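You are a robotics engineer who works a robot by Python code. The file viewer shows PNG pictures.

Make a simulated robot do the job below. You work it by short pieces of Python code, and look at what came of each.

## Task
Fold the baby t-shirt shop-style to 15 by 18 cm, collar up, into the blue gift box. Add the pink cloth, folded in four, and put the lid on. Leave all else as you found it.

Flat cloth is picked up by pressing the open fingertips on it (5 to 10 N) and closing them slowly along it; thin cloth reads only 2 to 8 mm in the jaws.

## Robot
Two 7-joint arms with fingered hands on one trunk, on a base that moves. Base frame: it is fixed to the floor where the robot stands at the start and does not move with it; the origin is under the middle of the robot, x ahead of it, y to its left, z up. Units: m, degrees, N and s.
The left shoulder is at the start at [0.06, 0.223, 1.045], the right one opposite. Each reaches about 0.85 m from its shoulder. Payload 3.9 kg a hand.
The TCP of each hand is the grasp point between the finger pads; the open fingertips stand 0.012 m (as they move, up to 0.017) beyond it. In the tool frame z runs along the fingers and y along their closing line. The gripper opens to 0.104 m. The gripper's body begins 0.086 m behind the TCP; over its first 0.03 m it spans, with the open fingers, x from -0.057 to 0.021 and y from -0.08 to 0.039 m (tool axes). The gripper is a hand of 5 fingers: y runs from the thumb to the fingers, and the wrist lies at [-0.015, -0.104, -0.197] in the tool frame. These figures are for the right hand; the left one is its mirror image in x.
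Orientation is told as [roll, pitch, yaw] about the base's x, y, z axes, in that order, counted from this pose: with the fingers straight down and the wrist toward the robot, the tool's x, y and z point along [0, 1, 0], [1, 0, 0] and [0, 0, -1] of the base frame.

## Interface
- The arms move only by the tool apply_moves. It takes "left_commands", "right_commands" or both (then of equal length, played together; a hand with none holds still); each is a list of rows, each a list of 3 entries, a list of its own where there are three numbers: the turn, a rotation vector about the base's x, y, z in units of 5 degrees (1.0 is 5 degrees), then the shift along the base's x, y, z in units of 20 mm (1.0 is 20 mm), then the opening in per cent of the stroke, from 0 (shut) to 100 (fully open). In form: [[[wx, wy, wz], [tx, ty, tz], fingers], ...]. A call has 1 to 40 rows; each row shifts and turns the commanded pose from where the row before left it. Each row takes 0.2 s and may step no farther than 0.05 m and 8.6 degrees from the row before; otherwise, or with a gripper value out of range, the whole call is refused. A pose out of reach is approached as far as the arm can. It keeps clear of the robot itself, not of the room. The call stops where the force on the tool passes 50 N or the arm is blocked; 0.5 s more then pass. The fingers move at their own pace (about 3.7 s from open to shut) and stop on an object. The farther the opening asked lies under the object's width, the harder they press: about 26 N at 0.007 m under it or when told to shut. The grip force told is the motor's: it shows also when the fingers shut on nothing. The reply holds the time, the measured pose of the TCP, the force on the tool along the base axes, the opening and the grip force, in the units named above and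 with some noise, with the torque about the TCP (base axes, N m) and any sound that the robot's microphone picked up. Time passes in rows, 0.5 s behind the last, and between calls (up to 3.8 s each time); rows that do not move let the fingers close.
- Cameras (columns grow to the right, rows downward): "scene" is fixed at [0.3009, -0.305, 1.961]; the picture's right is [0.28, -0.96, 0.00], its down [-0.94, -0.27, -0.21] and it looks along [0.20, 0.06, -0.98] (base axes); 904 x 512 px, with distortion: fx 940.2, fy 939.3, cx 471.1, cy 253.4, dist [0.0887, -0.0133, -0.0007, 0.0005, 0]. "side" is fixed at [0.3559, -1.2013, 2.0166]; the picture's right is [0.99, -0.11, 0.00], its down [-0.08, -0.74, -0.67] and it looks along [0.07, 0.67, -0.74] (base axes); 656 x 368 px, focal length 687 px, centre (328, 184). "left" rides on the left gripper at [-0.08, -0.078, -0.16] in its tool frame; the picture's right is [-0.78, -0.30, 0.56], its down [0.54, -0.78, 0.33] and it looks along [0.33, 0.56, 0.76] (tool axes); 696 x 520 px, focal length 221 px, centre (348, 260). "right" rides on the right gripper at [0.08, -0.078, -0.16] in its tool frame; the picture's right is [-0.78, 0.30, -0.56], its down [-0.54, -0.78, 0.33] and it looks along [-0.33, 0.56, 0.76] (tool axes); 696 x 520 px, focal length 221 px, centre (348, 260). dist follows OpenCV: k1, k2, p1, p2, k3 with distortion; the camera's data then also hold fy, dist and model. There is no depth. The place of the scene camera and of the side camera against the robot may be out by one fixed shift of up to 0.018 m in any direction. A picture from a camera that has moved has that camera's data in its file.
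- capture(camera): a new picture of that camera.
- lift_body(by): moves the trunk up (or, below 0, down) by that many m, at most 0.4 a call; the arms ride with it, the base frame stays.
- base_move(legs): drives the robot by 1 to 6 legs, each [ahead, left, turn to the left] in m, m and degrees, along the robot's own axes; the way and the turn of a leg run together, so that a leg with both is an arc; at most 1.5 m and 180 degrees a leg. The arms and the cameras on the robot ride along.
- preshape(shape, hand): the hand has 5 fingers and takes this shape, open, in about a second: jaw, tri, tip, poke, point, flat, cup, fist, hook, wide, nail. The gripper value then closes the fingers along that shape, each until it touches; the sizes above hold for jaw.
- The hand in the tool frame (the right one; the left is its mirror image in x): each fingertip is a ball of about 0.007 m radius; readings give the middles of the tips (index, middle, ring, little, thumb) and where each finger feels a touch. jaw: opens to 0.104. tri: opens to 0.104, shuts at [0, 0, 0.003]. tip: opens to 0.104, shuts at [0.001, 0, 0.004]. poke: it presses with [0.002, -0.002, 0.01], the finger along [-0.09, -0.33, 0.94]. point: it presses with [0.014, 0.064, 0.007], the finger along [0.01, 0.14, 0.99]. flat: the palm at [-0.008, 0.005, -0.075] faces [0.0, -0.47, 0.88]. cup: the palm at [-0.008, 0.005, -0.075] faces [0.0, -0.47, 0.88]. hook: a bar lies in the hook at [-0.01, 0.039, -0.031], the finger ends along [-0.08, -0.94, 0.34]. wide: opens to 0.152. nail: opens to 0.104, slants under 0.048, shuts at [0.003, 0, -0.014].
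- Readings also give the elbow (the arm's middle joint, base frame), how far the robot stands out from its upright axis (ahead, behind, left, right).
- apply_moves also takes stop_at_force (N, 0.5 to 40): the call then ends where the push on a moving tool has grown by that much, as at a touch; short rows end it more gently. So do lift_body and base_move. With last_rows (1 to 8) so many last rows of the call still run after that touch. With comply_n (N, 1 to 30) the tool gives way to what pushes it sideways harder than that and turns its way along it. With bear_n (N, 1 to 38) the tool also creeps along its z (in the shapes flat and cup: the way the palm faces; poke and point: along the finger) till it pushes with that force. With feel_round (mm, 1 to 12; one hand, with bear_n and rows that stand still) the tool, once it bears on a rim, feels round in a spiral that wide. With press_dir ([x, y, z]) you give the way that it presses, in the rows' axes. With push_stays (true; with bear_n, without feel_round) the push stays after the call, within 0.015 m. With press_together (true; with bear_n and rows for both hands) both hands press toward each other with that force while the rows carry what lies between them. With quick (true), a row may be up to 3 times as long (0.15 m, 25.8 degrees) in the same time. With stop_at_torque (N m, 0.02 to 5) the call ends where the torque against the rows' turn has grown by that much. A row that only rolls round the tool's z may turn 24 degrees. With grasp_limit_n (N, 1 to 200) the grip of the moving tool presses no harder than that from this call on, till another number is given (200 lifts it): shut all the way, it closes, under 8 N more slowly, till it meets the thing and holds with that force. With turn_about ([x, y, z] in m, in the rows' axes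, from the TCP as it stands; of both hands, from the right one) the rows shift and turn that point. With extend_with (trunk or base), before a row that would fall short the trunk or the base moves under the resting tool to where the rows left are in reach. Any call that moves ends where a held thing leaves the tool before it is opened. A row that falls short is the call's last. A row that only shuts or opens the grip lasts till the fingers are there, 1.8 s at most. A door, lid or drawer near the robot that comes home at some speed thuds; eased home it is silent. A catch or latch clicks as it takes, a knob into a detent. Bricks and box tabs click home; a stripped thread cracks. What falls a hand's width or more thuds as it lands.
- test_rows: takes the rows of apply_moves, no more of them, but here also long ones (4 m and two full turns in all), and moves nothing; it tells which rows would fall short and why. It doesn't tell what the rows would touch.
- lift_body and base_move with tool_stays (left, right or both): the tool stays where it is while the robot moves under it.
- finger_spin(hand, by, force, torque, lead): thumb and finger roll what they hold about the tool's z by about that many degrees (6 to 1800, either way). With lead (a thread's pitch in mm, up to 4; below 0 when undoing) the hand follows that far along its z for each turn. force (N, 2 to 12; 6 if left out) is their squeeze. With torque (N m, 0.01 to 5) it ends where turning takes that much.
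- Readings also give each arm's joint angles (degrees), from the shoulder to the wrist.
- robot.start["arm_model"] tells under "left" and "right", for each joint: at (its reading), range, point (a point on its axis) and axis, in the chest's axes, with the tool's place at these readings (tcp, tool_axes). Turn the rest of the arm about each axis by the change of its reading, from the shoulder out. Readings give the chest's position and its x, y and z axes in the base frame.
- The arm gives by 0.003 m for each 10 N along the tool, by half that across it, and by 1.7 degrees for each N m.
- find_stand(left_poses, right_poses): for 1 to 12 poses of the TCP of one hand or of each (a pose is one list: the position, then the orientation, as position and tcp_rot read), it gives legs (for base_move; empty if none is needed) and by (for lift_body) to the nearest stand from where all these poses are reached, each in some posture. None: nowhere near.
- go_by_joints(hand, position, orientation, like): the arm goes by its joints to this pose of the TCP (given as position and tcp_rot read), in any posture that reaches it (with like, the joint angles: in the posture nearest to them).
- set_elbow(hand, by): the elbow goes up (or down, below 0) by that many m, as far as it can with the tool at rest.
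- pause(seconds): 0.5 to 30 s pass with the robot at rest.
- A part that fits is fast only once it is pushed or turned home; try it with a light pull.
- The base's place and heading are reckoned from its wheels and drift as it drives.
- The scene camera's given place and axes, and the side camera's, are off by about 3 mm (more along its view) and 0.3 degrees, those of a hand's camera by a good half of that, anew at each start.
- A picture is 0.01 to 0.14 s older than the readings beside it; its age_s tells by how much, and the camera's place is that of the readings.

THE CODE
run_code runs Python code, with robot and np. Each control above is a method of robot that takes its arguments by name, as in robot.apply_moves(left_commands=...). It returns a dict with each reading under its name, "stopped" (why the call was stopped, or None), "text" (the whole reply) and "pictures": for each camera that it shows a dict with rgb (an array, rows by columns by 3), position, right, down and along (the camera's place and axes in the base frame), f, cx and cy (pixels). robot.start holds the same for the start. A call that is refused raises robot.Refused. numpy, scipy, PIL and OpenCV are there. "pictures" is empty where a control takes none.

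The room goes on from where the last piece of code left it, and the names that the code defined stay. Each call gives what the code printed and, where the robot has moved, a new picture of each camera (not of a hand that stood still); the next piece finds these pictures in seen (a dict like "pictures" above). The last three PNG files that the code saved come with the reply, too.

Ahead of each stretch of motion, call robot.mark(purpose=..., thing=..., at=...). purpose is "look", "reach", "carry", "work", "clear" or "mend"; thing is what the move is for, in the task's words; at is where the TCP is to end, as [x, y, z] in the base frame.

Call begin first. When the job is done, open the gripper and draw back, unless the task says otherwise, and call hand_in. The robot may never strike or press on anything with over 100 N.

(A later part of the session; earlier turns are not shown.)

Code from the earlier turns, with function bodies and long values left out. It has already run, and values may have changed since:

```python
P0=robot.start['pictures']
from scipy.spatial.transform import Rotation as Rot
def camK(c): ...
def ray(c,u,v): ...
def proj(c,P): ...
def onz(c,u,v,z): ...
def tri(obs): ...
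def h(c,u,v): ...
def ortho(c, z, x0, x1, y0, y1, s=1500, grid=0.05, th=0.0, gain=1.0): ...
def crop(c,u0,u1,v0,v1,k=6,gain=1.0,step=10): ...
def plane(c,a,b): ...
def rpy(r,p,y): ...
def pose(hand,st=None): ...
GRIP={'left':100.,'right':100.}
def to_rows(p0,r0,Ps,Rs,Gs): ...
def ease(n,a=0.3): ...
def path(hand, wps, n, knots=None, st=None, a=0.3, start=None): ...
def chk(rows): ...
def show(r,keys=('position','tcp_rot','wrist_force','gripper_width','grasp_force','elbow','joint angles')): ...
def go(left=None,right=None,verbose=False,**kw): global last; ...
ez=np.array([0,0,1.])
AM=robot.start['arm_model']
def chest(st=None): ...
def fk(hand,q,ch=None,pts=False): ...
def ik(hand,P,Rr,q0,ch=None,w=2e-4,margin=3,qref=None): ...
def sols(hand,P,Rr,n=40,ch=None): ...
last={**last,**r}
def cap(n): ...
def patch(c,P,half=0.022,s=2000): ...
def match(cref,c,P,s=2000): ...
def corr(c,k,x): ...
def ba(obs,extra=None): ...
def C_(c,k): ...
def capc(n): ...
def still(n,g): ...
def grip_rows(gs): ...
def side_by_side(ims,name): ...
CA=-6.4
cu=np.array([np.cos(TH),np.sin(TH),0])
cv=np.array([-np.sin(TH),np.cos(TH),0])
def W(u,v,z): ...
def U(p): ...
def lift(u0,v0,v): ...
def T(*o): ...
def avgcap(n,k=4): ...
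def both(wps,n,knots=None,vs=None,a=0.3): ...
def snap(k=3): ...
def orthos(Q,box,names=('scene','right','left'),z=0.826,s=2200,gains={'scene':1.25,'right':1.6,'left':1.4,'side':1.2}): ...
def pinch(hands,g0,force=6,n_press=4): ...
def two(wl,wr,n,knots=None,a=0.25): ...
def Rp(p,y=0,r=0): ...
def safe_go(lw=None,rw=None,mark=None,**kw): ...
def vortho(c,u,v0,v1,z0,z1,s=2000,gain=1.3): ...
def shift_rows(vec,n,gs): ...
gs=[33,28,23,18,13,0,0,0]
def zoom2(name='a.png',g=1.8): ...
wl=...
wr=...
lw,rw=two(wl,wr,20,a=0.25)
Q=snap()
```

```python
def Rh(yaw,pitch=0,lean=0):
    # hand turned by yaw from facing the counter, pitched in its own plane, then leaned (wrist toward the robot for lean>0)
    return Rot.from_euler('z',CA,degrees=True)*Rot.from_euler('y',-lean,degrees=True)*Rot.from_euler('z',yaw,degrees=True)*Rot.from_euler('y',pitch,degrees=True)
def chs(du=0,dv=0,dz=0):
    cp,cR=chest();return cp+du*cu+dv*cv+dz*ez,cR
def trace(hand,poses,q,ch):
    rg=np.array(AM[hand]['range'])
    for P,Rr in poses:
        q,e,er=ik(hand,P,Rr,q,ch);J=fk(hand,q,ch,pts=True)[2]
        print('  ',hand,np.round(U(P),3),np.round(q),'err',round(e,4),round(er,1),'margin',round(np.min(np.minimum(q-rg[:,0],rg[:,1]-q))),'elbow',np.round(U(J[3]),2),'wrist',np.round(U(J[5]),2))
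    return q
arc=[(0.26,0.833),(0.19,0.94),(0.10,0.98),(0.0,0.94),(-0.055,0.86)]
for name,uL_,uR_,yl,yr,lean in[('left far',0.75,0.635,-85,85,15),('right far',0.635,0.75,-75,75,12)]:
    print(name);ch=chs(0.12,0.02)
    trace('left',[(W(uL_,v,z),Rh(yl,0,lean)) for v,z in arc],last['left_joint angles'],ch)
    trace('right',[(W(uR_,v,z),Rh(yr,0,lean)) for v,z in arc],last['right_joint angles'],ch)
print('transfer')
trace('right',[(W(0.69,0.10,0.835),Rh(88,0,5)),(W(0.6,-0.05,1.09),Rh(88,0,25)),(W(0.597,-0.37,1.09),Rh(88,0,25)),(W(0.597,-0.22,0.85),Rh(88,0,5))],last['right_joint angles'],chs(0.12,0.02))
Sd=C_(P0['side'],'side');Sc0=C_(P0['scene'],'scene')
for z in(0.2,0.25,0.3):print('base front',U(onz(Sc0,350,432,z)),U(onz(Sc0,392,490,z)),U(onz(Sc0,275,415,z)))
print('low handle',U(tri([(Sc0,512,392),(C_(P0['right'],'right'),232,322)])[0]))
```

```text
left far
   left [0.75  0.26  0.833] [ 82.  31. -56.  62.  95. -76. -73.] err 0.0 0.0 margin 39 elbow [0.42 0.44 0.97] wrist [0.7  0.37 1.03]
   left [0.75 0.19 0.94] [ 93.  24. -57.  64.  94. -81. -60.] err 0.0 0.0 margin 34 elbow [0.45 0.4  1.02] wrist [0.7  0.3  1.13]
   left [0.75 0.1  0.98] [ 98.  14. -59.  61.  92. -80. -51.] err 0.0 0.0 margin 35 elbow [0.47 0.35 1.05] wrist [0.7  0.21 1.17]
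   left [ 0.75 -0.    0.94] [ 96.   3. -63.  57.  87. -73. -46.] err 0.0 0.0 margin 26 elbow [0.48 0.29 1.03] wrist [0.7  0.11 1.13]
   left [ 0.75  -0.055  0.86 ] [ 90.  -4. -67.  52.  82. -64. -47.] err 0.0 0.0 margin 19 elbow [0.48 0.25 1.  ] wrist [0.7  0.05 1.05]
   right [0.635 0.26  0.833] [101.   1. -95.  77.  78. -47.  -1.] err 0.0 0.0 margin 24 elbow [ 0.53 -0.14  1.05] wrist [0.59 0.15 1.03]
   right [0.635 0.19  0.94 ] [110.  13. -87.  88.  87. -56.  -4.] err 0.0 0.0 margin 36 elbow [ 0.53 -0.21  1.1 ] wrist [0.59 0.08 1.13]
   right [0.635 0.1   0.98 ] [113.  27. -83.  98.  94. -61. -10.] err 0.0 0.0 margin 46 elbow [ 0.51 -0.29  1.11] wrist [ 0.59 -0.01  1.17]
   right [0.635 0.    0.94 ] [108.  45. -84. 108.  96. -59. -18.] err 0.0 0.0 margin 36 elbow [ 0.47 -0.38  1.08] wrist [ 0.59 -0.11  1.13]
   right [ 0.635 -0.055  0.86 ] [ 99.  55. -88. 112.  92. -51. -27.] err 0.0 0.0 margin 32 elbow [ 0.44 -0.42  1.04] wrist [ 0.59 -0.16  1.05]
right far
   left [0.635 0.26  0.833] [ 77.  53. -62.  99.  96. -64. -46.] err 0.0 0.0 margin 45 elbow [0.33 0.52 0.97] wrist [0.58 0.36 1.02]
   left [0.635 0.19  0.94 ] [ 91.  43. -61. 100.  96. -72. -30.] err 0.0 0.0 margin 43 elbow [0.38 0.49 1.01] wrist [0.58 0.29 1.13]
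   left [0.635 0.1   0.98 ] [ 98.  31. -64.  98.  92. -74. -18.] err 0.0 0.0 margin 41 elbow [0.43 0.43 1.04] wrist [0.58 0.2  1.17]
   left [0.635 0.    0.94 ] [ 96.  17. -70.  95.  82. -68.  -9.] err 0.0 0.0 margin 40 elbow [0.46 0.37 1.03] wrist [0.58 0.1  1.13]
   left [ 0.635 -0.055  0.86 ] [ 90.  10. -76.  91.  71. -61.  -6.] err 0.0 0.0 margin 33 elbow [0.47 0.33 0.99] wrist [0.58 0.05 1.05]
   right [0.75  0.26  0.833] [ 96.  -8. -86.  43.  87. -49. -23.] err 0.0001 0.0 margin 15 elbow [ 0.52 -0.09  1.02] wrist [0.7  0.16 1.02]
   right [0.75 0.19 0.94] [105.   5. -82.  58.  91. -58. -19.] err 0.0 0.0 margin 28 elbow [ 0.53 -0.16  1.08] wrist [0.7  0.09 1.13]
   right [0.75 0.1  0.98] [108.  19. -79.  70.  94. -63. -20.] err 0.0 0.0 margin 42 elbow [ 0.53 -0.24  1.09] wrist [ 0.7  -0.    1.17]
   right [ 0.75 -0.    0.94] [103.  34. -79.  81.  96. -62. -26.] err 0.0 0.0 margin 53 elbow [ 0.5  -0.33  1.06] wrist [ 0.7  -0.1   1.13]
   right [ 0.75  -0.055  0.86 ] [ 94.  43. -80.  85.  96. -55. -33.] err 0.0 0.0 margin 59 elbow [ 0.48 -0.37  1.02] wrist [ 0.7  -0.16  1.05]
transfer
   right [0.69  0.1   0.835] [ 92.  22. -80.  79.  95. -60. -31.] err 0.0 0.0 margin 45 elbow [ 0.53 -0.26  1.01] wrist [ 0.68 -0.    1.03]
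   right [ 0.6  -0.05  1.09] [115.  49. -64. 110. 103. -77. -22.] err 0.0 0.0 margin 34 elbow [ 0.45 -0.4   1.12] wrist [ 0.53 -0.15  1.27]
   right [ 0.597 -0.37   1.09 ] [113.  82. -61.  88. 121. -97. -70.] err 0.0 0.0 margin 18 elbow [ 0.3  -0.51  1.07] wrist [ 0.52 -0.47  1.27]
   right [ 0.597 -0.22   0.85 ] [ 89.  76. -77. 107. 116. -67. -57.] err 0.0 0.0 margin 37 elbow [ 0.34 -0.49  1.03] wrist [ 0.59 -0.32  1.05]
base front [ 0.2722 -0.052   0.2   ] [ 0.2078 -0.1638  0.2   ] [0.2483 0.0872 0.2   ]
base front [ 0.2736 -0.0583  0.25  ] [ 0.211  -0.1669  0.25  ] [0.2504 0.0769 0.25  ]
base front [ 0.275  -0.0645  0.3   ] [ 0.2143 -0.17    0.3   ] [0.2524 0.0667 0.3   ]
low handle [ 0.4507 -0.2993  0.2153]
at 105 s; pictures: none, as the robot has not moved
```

```python
robot.mark(purpose='clear',thing='baby t-shirt',at=list(map(float,W(0.60,0.25,0.95))))
l0=shift_rows(0.006*cu,3,[16,22,26]);r0=shift_rows(0.006*cu,3,[18,24,28])
stl={'left_position':list(np.array(last['left_position'])+0.006*cu),'left_tcp_rot':last['left_tcp_rot']}
str_={'right_position':list(np.array(last['right_position'])+0.006*cu),'right_tcp_rot':last['right_tcp_rot']}
GRIP['left']=26;GRIP['right']=28
lw=l0+path('left',[(W(0.713,0.187,0.885),Rh(2,6),32),(W(0.675,0.225,0.93),Rh(-30,2,4),38),(W(0.63,0.275,0.94),Rh(-70,0,12),40)],20,st=stl,knots=[0,.18,.58,1])
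rw=r0+path('right',[(W(0.655,-0.04,0.872),Rh(2,12),32),(W(0.60,-0.035,0.925),Rh(28,4,4),38),(W(0.53,-0.02,0.94),Rh(62,0,12),40)],20,st=str_,knots=[0,.18,.58,1])
print(chk(lw),chk(rw))
r=safe_go(lw,rw)
if r:
    Q=snap();orthos(Q,(0.5,0.85,-0.12,0.32),s=2400,z=0.828)
```

```text
(np.float64(0.0146), np.float64(7.2)) (np.float64(0.016), np.float64(6.24))
t 109.9 stopped None
  left {'position': [0.657, 0.2037, 0.9394], 'tcp_rot': [11.2, -3.8, -76.6], 'wrist_force': [-0.3, 0.0, 0.4], 'gripper_width': 0.0397, 'grasp_force': 0.1, 'elbow': [0.332, 0.404, 1.032], 'joint angles': [94.8, 36.6, -61.9, 63.0, 100.9, -77.0, -55.7]}
  right {'position': [0.5245, -0.0786, 0.9394], 'tcp_rot': [-10.8, -5.8, 55.8], 'wrist_force': [0.2, 0.0, 0.2], 'gripper_width': 0.0397, 'grasp_force': 0.1, 'elbow': [0.299, -0.439, 1.105], 'joint angles': [113.8, 44.7, -92.4, 111.9, 81.2, -53.6, 14.8]}
at 110 s; pictures: scene, right, left, side, o_scene.png, o_right.png, o_left.png
```

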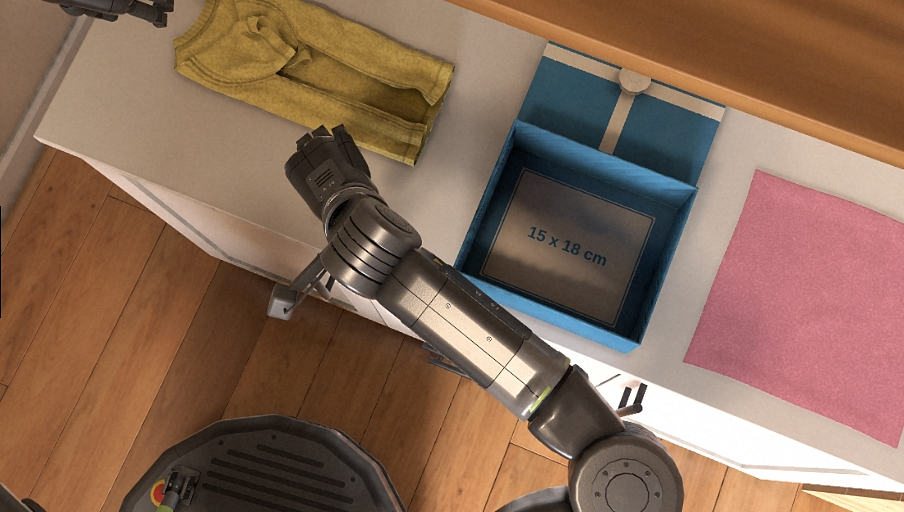

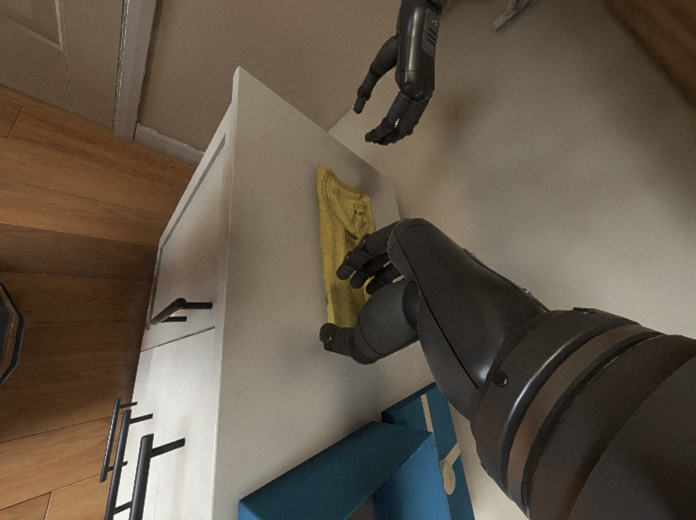

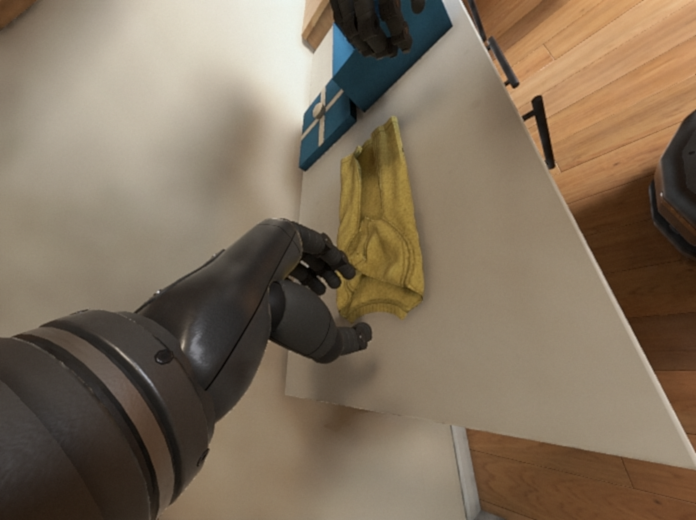

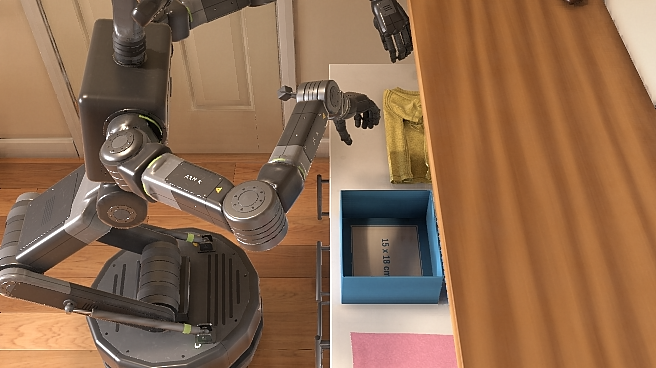

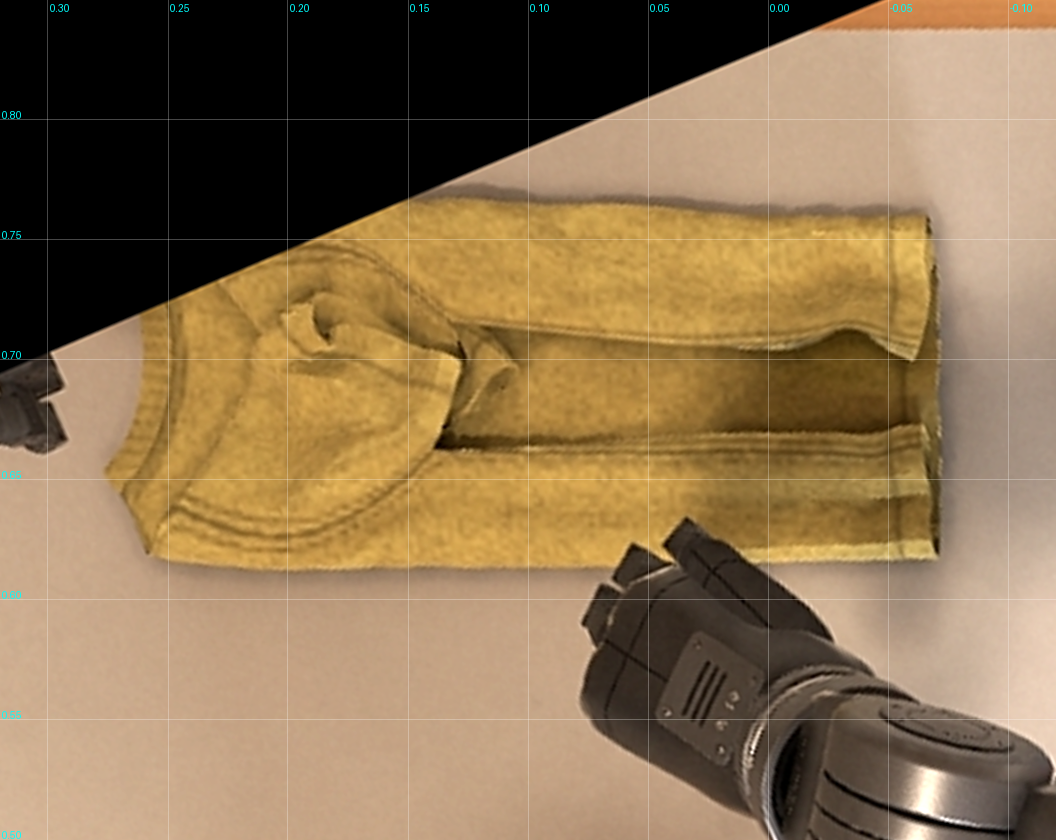

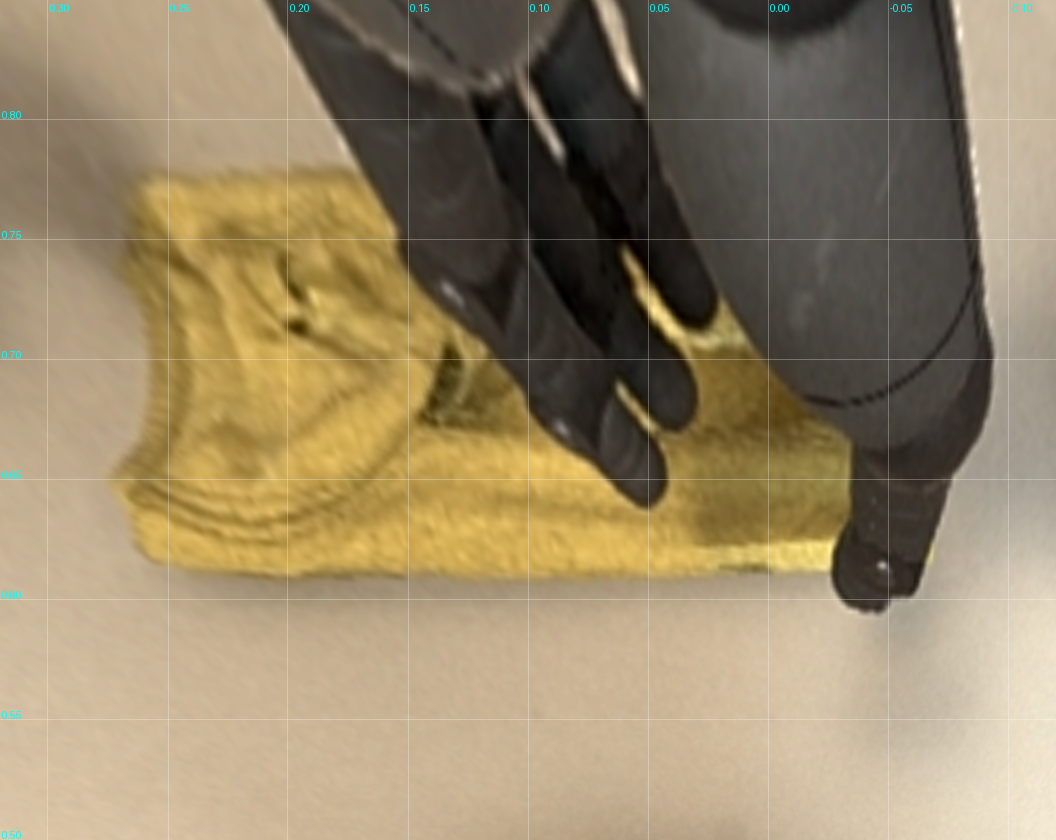

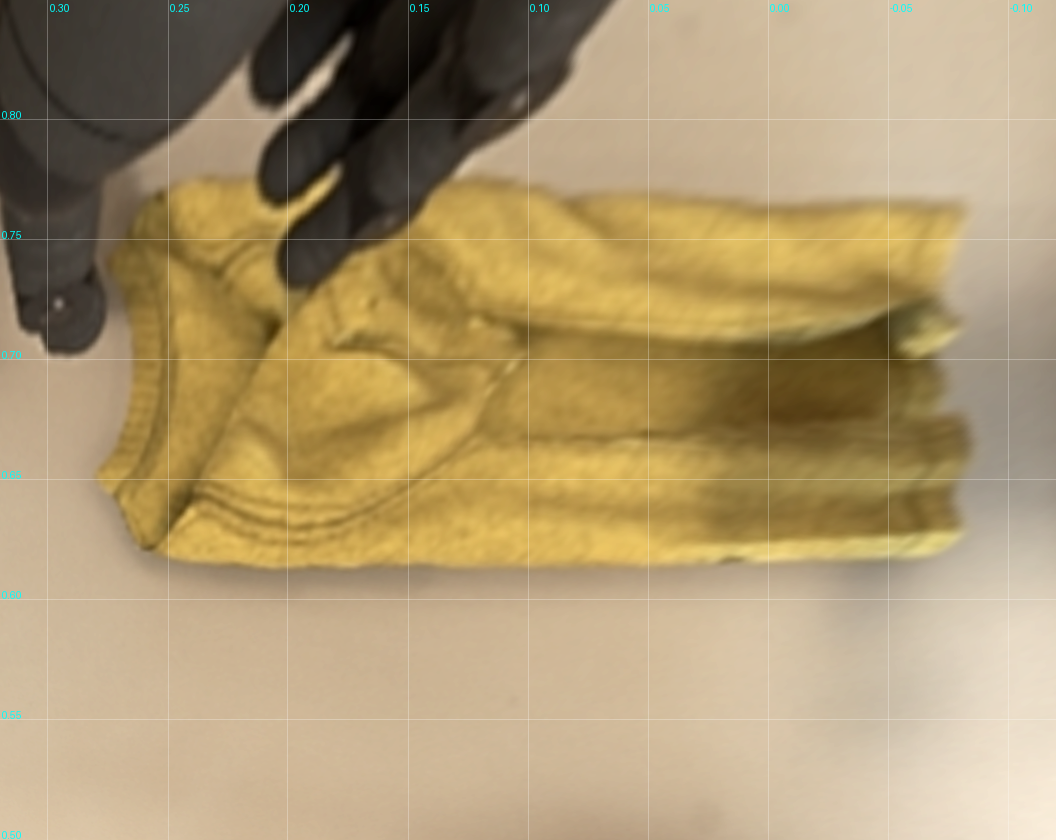

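```python
def onu(c,uu,vv,u):
    o,r=ray(c,uu,vv);return U(o+r*(u-o@cu)/(r@cu))
bl=onu(C_(P0['left'],'left'),82,229,0.925);br=onu(C_(P0['right'],'right'),578,204,0.925);print('bracket feet',bl,br)
if bl[1]>0.5 or bl[2]>1.25:
    robot.mark(purpose='reach',thing='baby t-shirt',at=list(map(float,W(0.75,0.285,0.94))))
    r=robot.base_move(legs=[[0.1204,-0.0035,0]]);last={**last,**r};print(r['text'])
```

```text
bracket feet [0.925  0.6157 1.1693] [ 0.925  -0.7378  1.1748]
time_s: 111.9
left_position: [0.7779, 0.2006, 0.9397]
left_tcp_rot: [11.2, -3.8, -76.6]
left_wrist_force: [-0.3, 0.2, 0.4]
left_torque: [-0.01, -0.02, 0.0]
left_gripper_width: 0.0397
left_grasp_force: 0.0
left_shape: jaw
left_fingertips: [[-0.0061, 0.0268, 0.0037], [0.0104, 0.0262, 0.0043], [0.0278, 0.0283, 0.0001], [0.0429, 0.0294, -0.0126], [-0.0001, -0.0283, 0.0026]]
left_joint angles: [94.8, 36.7, -61.9, 63.1, 100.8, -77.0, -55.6]
left_elbow: [0.454, 0.401, 1.032]
right_position: [0.645, -0.0815, 0.9395]
right_tcp_rot: [-10.8, -5.5, 55.8]
right_wrist_force: [0.0, -0.2, 0.1]
right_torque: [0.02, 0.01, 0.0]
right_gripper_width: 0.0397
right_grasp_force: 0.0
right_shape: jaw
right_fingertips: [[0.0056, 0.0273, 0.0038], [-0.011, 0.0288, 0.0039], [-0.0279, 0.0281, 0.0], [-0.0433, 0.0298, -0.0121], [0.0001, -0.0289, 0.0037]]
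right_joint angles: [113.9, 44.6, -92.4, 111.9, 81.4, -53.8, 14.8]
right_elbow: [0.421, -0.442, 1.106]
trunk travel left (down, up): [-0.172, 0.22]
robot x, y, heading: [0.1217, -0.0004, -0.1]
stands out: [0.71, 0.42, 0.48, 0.5]
chest position: [0.1439, -0.0031, 1.053]
chest axes: [[0.9847, 0.0003, -0.1742], [-0.0004, 1.0, -0.0002], [0.1742, 0.0003, 0.9847]]
at 112 s; pictures: scene, right, left, side
```

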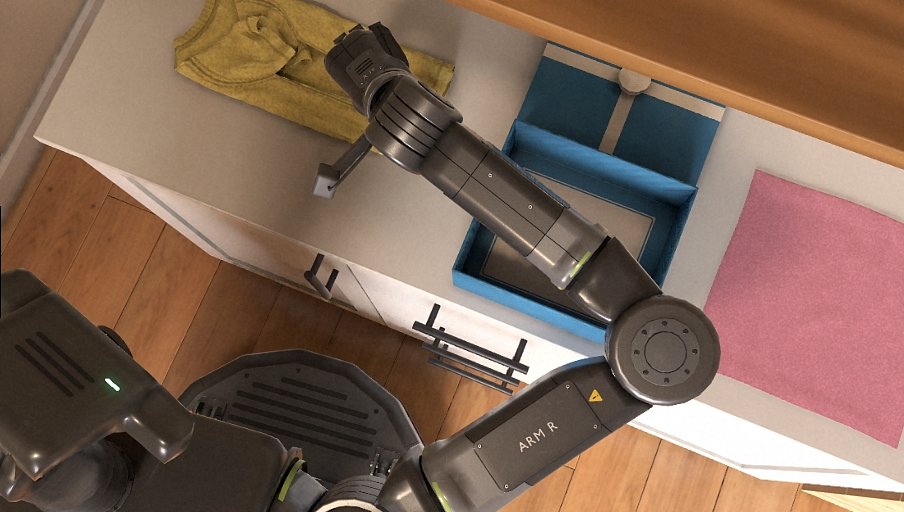

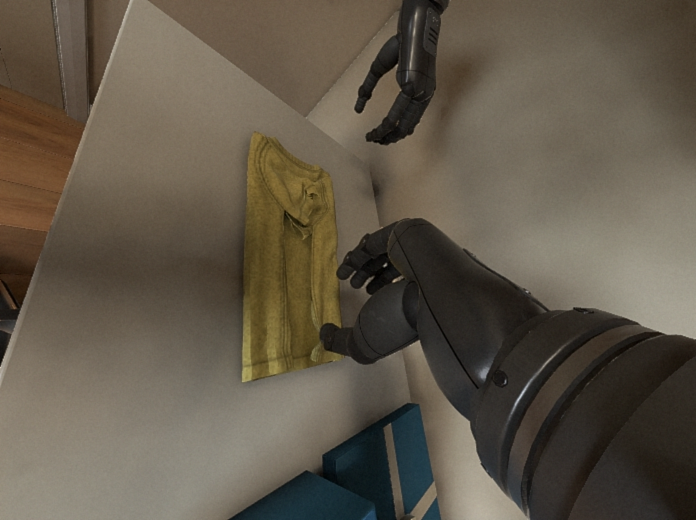

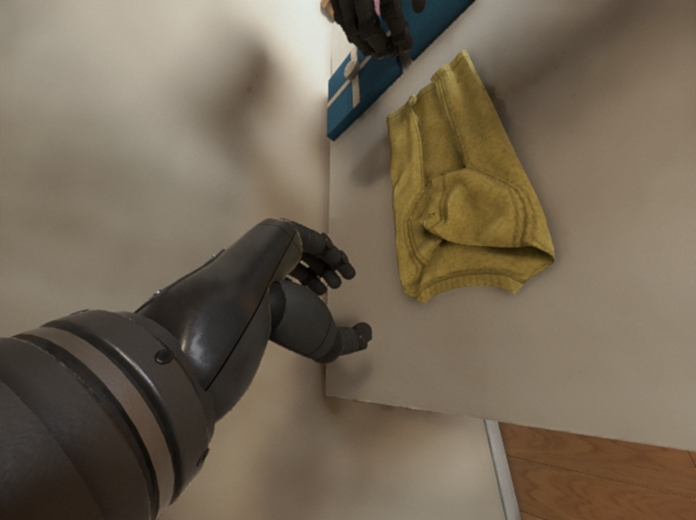

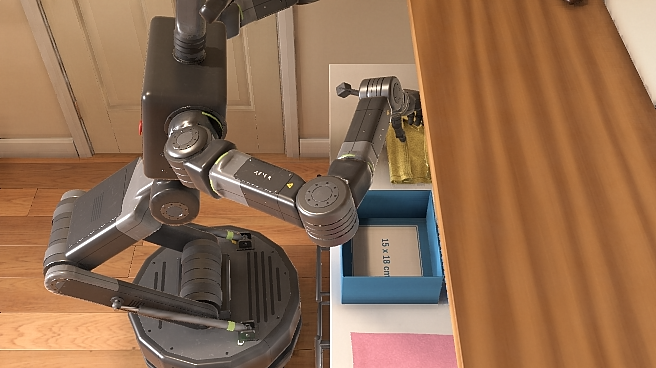

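```python
Q=snap();orthos(Q,(0.57,0.82,-0.12,0.32),s=2600,z=0.826,names=('right','left'))
uF,uN=0.748,0.634
def RL(t=0): return Rh(-88,t,15)
def RR(t=0): return Rh(88,-t,15)
arc=[(0.235,0.885,0),(0.17,0.95,4),(0.095,0.972,10),(0.02,0.945,16),(-0.03,0.89,20),(-0.043,0.858,20)]
PL=[(W(uF,0.256,0.90),RL()),(W(uF,0.254,0.835),RL())]+[(W(uF,v,z),RL(t)) for v,z,t in arc]
PR=[(W(uN-0.01,0.24,0.91),RR()),(W(uN,0.258,0.835),RR())]+[(W(uN,v,z),RR(t)) for v,z,t in arc]
gs=[45,45]+[0]*6
lw=to_rows(*pose('left'),[p for p,_ in PL],[r for _,r in PL],gs);rw=to_rows(*pose('right'),[p for p,_ in PR],[r for _,r in PR],gs)
print(robot.test_rows(left_commands=lw,right_commands=rw)['text'])
```

```text
every row is in reach
left fingertips at the last pose, as now bent (base frame): [[0.734, -0.15, 0.844], [0.751, -0.151, 0.848], [0.766, -0.155, 0.856], [0.777, -0.161, 0.87], [0.739, -0.099, 0.864]]
right fingertips at the last pose, as now bent (base frame): [[0.622, -0.086, 0.862], [0.639, -0.087, 0.867], [0.654, -0.091, 0.875], [0.665, -0.095, 0.89], [0.625, -0.14, 0.845]]
at 112 s; pictures: scene, side, o_right.png, o_left.png
```

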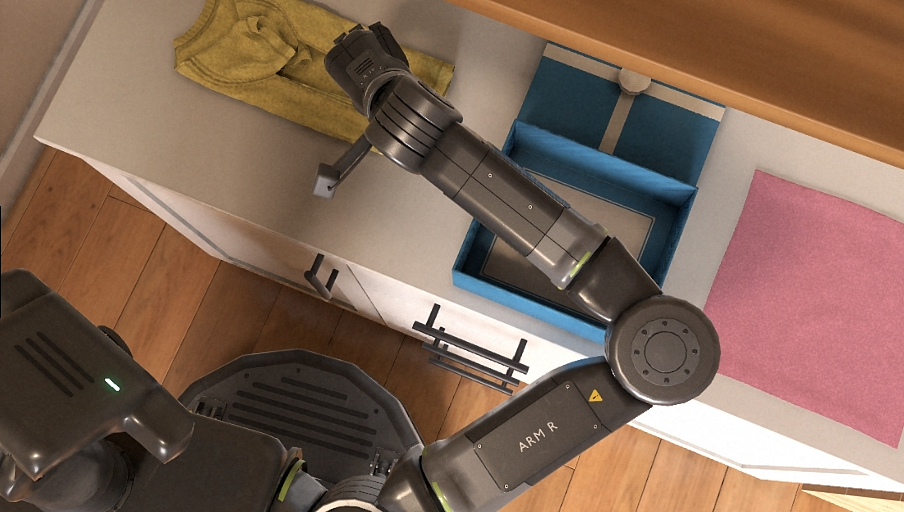

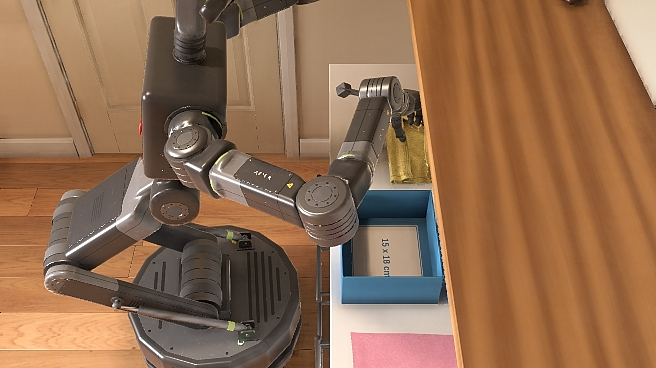

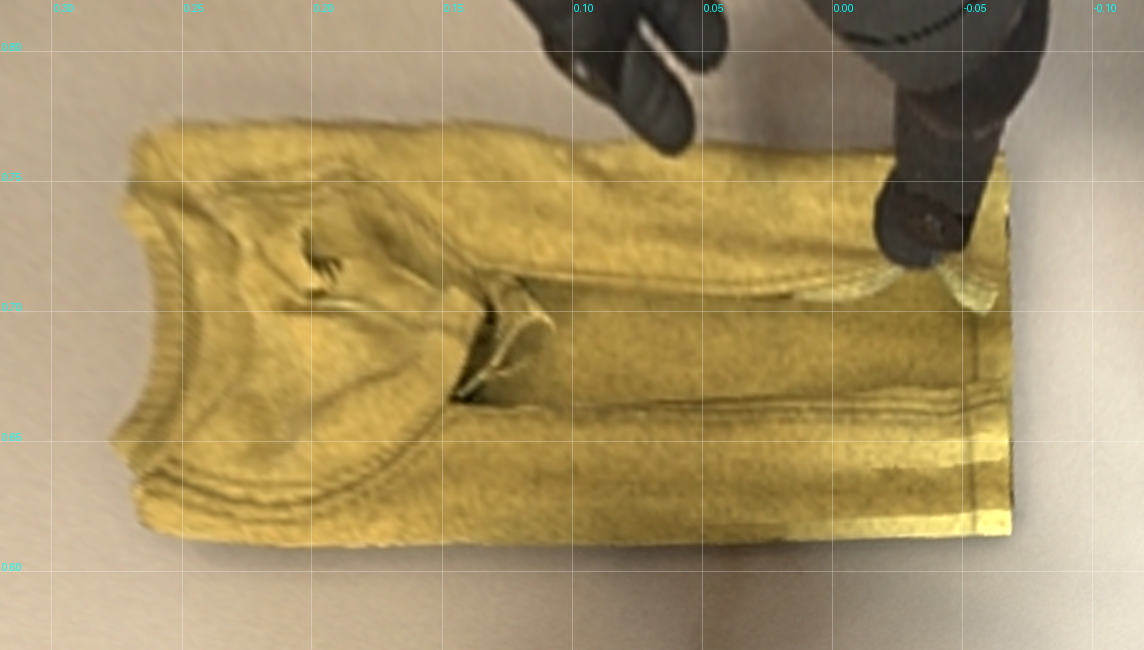

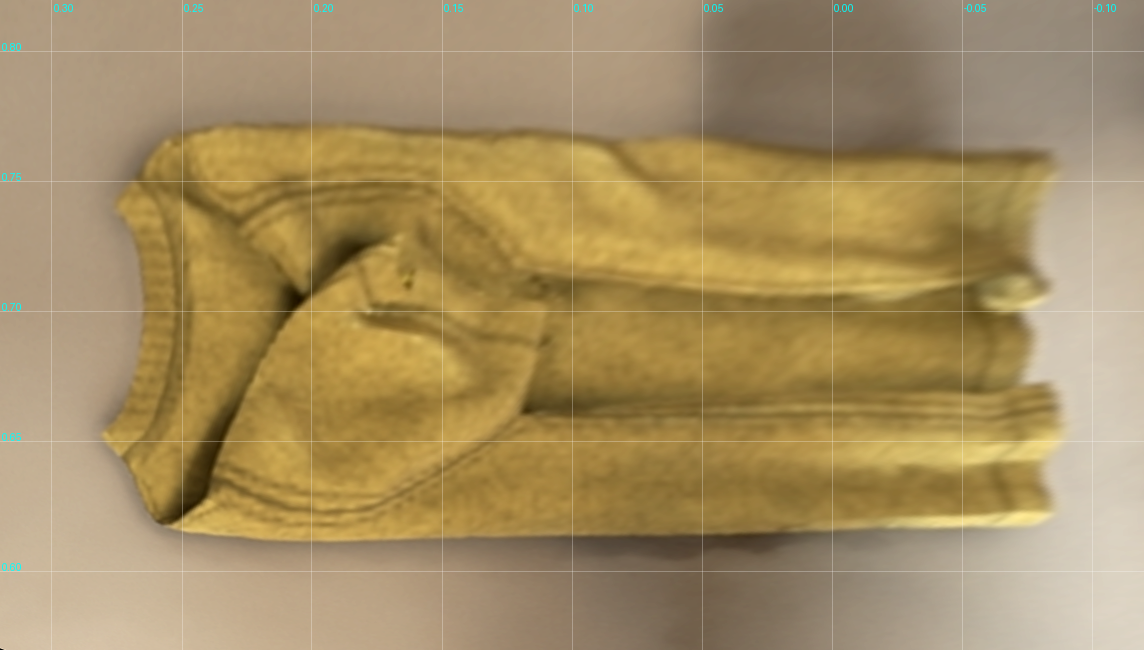

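```python
lw=path('left',[(W(uF,0.264,0.905),Rh(-84,0,14),45),(W(uF,0.254,0.872),RL(),45)],17,knots=[0,.6,1])
rw=path('right',[(W(0.622,0.15,0.925),Rh(80,0,14),45),(W(0.626,0.235,0.90),Rh(87,0,15),45),(W(uN-0.002,0.258,0.872),RR(),45)],17)
print(chk(lw),chk(rw))
r=safe_go(lw,rw,('reach','baby t-shirt',W(uN,0.258,0.872)))
```

```text
(np.float64(0.0071), np.float64(2.26)) (np.float64(0.0255), np.float64(2.84))
t 116.4 stopped None
  left {'position': [0.7718, 0.1691, 0.8716], 'tcp_rot': [14.9, -0.5, -94.5], 'wrist_force': [0.0, 0.5, 0.3], 'gripper_width': 0.0451, 'grasp_force': 0.1, 'elbow': [0.464, 0.379, 1.0], 'joint angles': [88.6, 32.1, -61.7, 61.0, 101.2, -78.6, -74.7]}
  right {'position': [0.6572, 0.1862, 0.872], 'tcp_rot': [-14.8, -0.4, 81.6], 'wrist_force': [0.3, -0.2, 0.1], 'gripper_width': 0.0459, 'grasp_force': 0.1, 'elbow': [0.507, -0.202, 1.076], 'joint angles': [105.2, -0.7, -93.3, 74.8, 85.5, -49.3, -7.3]}
at 116 s; pictures: scene, right, left, side
```

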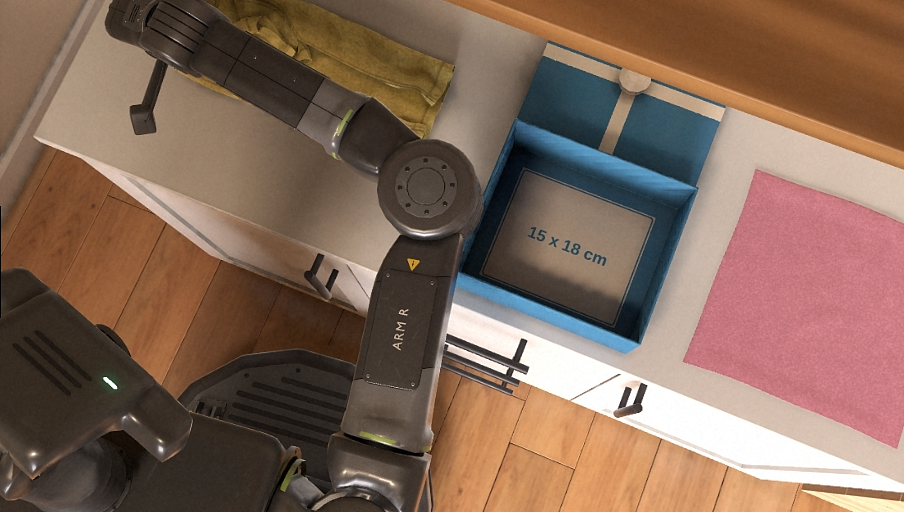

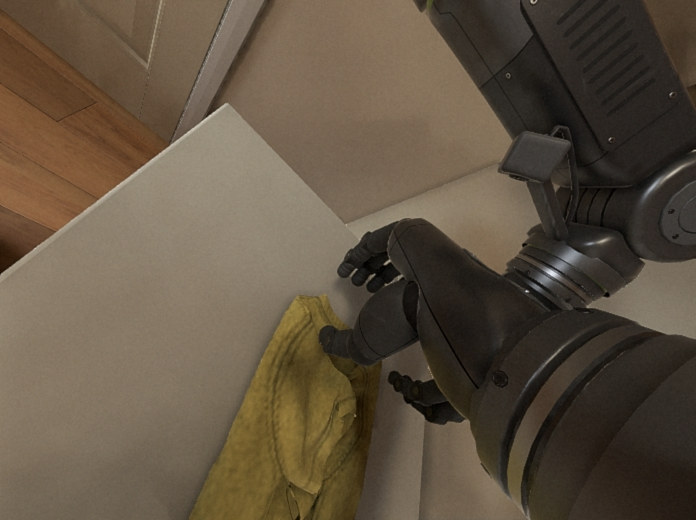

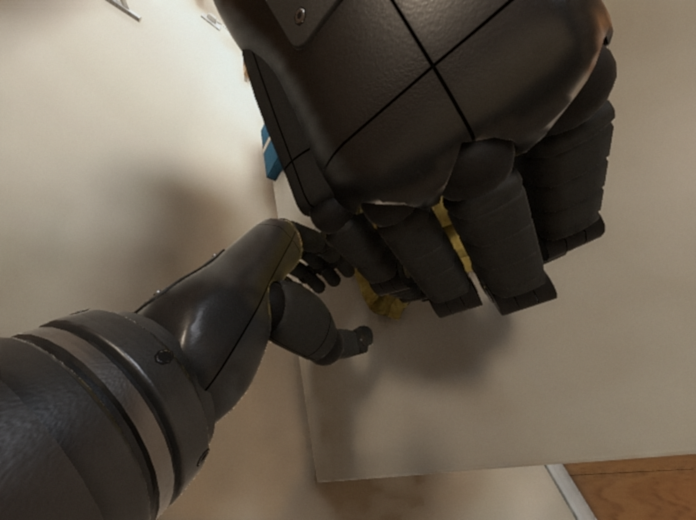

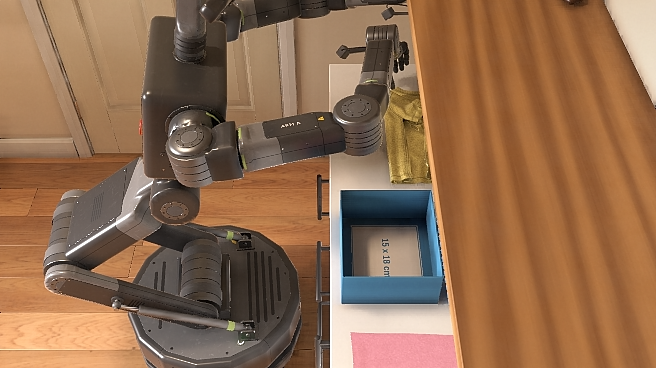

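```python
robot.mark(purpose='reach',thing='baby t-shirt',at=list(map(float,W(uN,0.258,0.834))))
r=go(left=path('left',[(W(uF-0.002,0.254,0.842),RL(),45)],5),right=path('right',[(W(uN-0.002,0.258,0.842),RR(),45)],5))
gs=[40,35,30,25,20,15,0,0,0]
r=go(left=still(6,45)+grip_rows(gs),right=still(6,45)+grip_rows(gs),bear_n=6,grasp_limit_n=14)
print(last['left_fingertips'],last['right_fingertips'])
Q=zoom2()
```

```text
t 117.9 stopped None
  left {'position': [0.7698, 0.1695, 0.842], 'tcp_rot': [15.0, -0.6, -94.4], 'wrist_force': [-0.2, 0.4, 0.2], 'gripper_width': 0.0451, 'grasp_force': 0.0, 'elbow': [0.459, 0.381, 0.984], 'joint angles': [85.3, 32.6, -61.5, 61.9, 100.3, -76.2, -75.9]}
  right {'position': [0.6572, 0.1857, 0.8425], 'tcp_rot': [-15.2, -0.6, 81.6], 'wrist_force': [0.3, -0.1, 0.1], 'gripper_width': 0.0459, 'grasp_force': 0.1, 'elbow': [0.508, -0.203, 1.059], 'joint angles': [102.4, -0.6, -95.1, 75.4, 82.0, -46.8, -5.9]}
t 122.6 stopped None
  left {'position': [0.7717, 0.1667, 0.8342], 'tcp_rot': [15.1, -0.9, -94.5], 'wrist_force': [-0.8, -0.8, 7.5], 'gripper_width': 0.0076, 'grasp_force': 14.1, 'elbow': [0.461, 0.377, 0.98], 'joint angles': [84.5, 31.8, -61.3, 60.6, 100.2, -75.7, -77.1]}
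  right {'position': [0.6609, 0.1857, 0.8327], 'tcp_rot': [-15.4, -0.9, 81.5], 'wrist_force': [1.4, -0.3, 6.8], 'gripper_width': 0.0113, 'grasp_force': 14.5, 'elbow': [0.508, -0.202, 1.051], 'joint angles': [101.0, -0.8, -95.3, 74.3, 81.1, -45.8, -6.6]}
[[-0.0051, 0.0084, 0.0021], [0.0102, 0.0079, 0.0012], [0.0282, 0.0077, -0.0006], [0.0434, 0.0079, -0.0127], [-0.001, 0.0003, -0.0008]] [[0.0058, 0.0096, 0.0037], [-0.0116, 0.0124, 0.0017], [-0.0273, 0.0082, -0.0006], [-0.0428, 0.0108, -0.0117], [0.0003, -0.0044, -0.0003]]
at 123 s; pictures: scene, right, left, side, a.png
```

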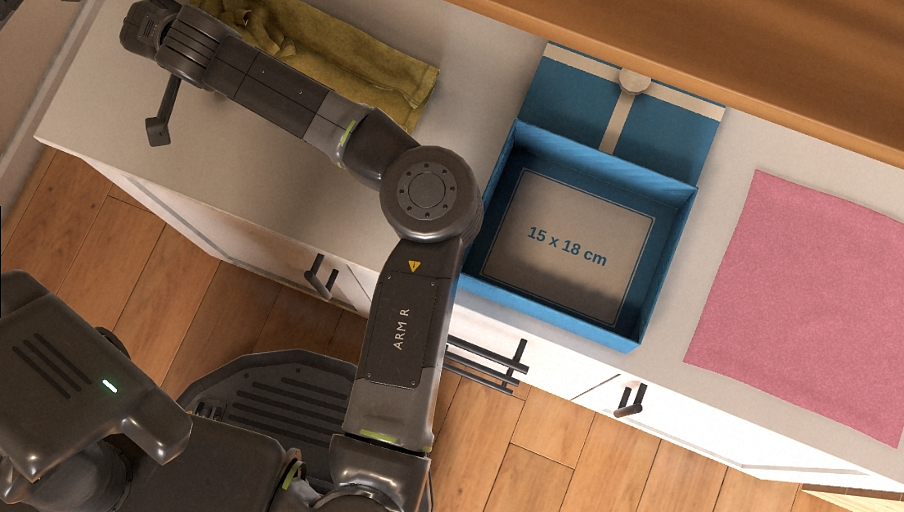

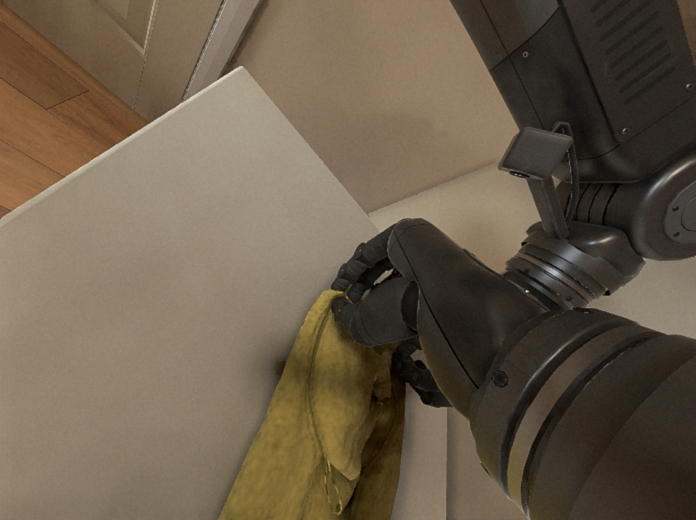

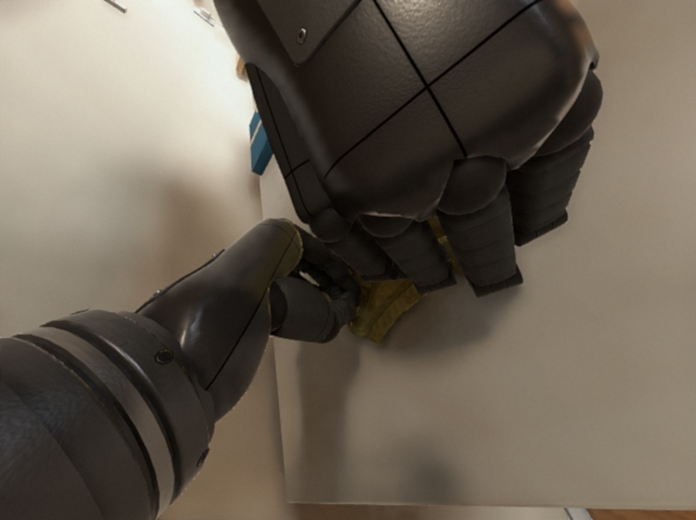

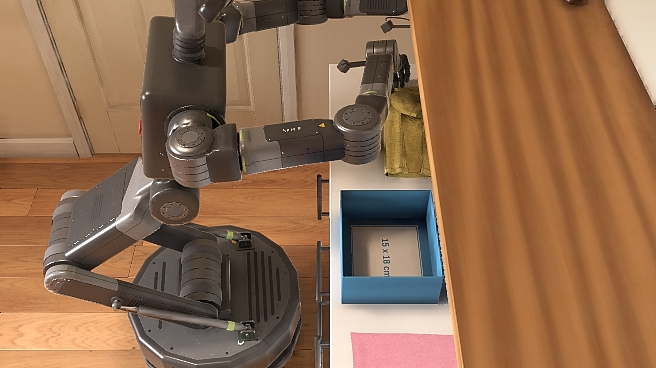

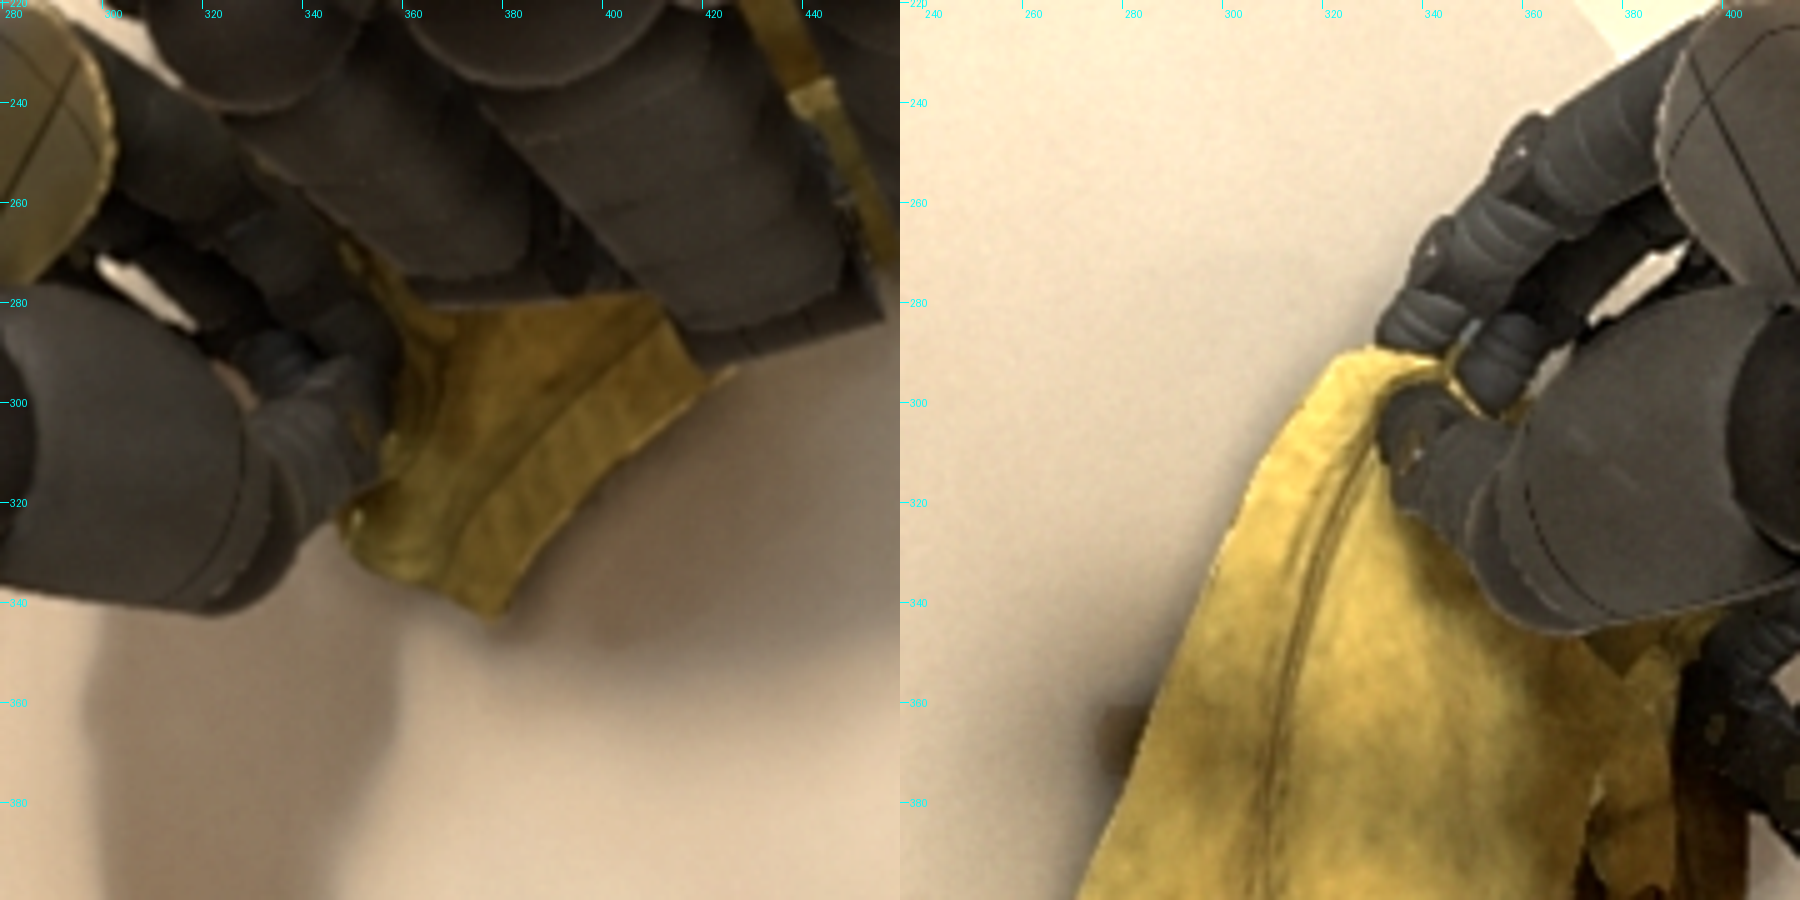

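```python
print('hem',U(onz(Q['scene'],439,69,0.83)),U(onz(Q['side'],385.5,176,0.823)))
uF,uN=U(last['left_position'])[0],U(last['right_position'])[0];dvL=U(last['left_position'])[1]-U(last['right_position'])[1];print(uF,uN,dvL)
def arcrows(arc,n,a=0.3):
    return two([(uF,v+dvL,z,RL(t),0) for v,z,t in arc],[(uN,v,z,RR(t),0) for v,z,t in arc],n,a=a)
lw,rw=arcrows([(0.252,0.86,0),(0.232,0.893,1),(0.195,0.93,3)],11)
r=safe_go(lw,rw,('work','baby t-shirt',W(uN,-0.043,0.858)))
Q=zoom2();crop(Q['side'],360,440,30,190,k=7,gain=1.3).save('b.png')
```

```text
hem [ 0.7476 -0.0506  0.83  ] [ 0.6076 -0.0482  0.823 ]
0.7483088322174378 0.6360814370625235 -0.006530832775590467
t 123.9 stopped stopped in row 5 (left hand): the held thing left the tool; the commanded pose is now the measured one
  left {'position': [0.7716, 0.1566, 0.8677], 'tcp_rot': [15.1, 0.1, -94.4], 'wrist_force': [0.0, 0.5, 0.4], 'gripper_width': 0.0, 'grasp_force': 0.1, 'elbow': [0.466, 0.373, 0.995], 'joint angles': [87.8, 30.9, -60.9, 62.0, 99.1, -78.0, -73.1]}
  right {'position': [0.6589, 0.173, 0.8679], 'tcp_rot': [-14.7, -0.4, 82.0], 'wrist_force': [0.0, -0.1, -0.2], 'gripper_width': 0.0067, 'grasp_force': 5.8, 'elbow': [0.508, -0.215, 1.068], 'joint angles': [103.7, 1.5, -92.1, 76.5, 84.6, -50.0, -8.4]}
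at 124 s; pictures: scene, right, left, side, a.png, b.png
```

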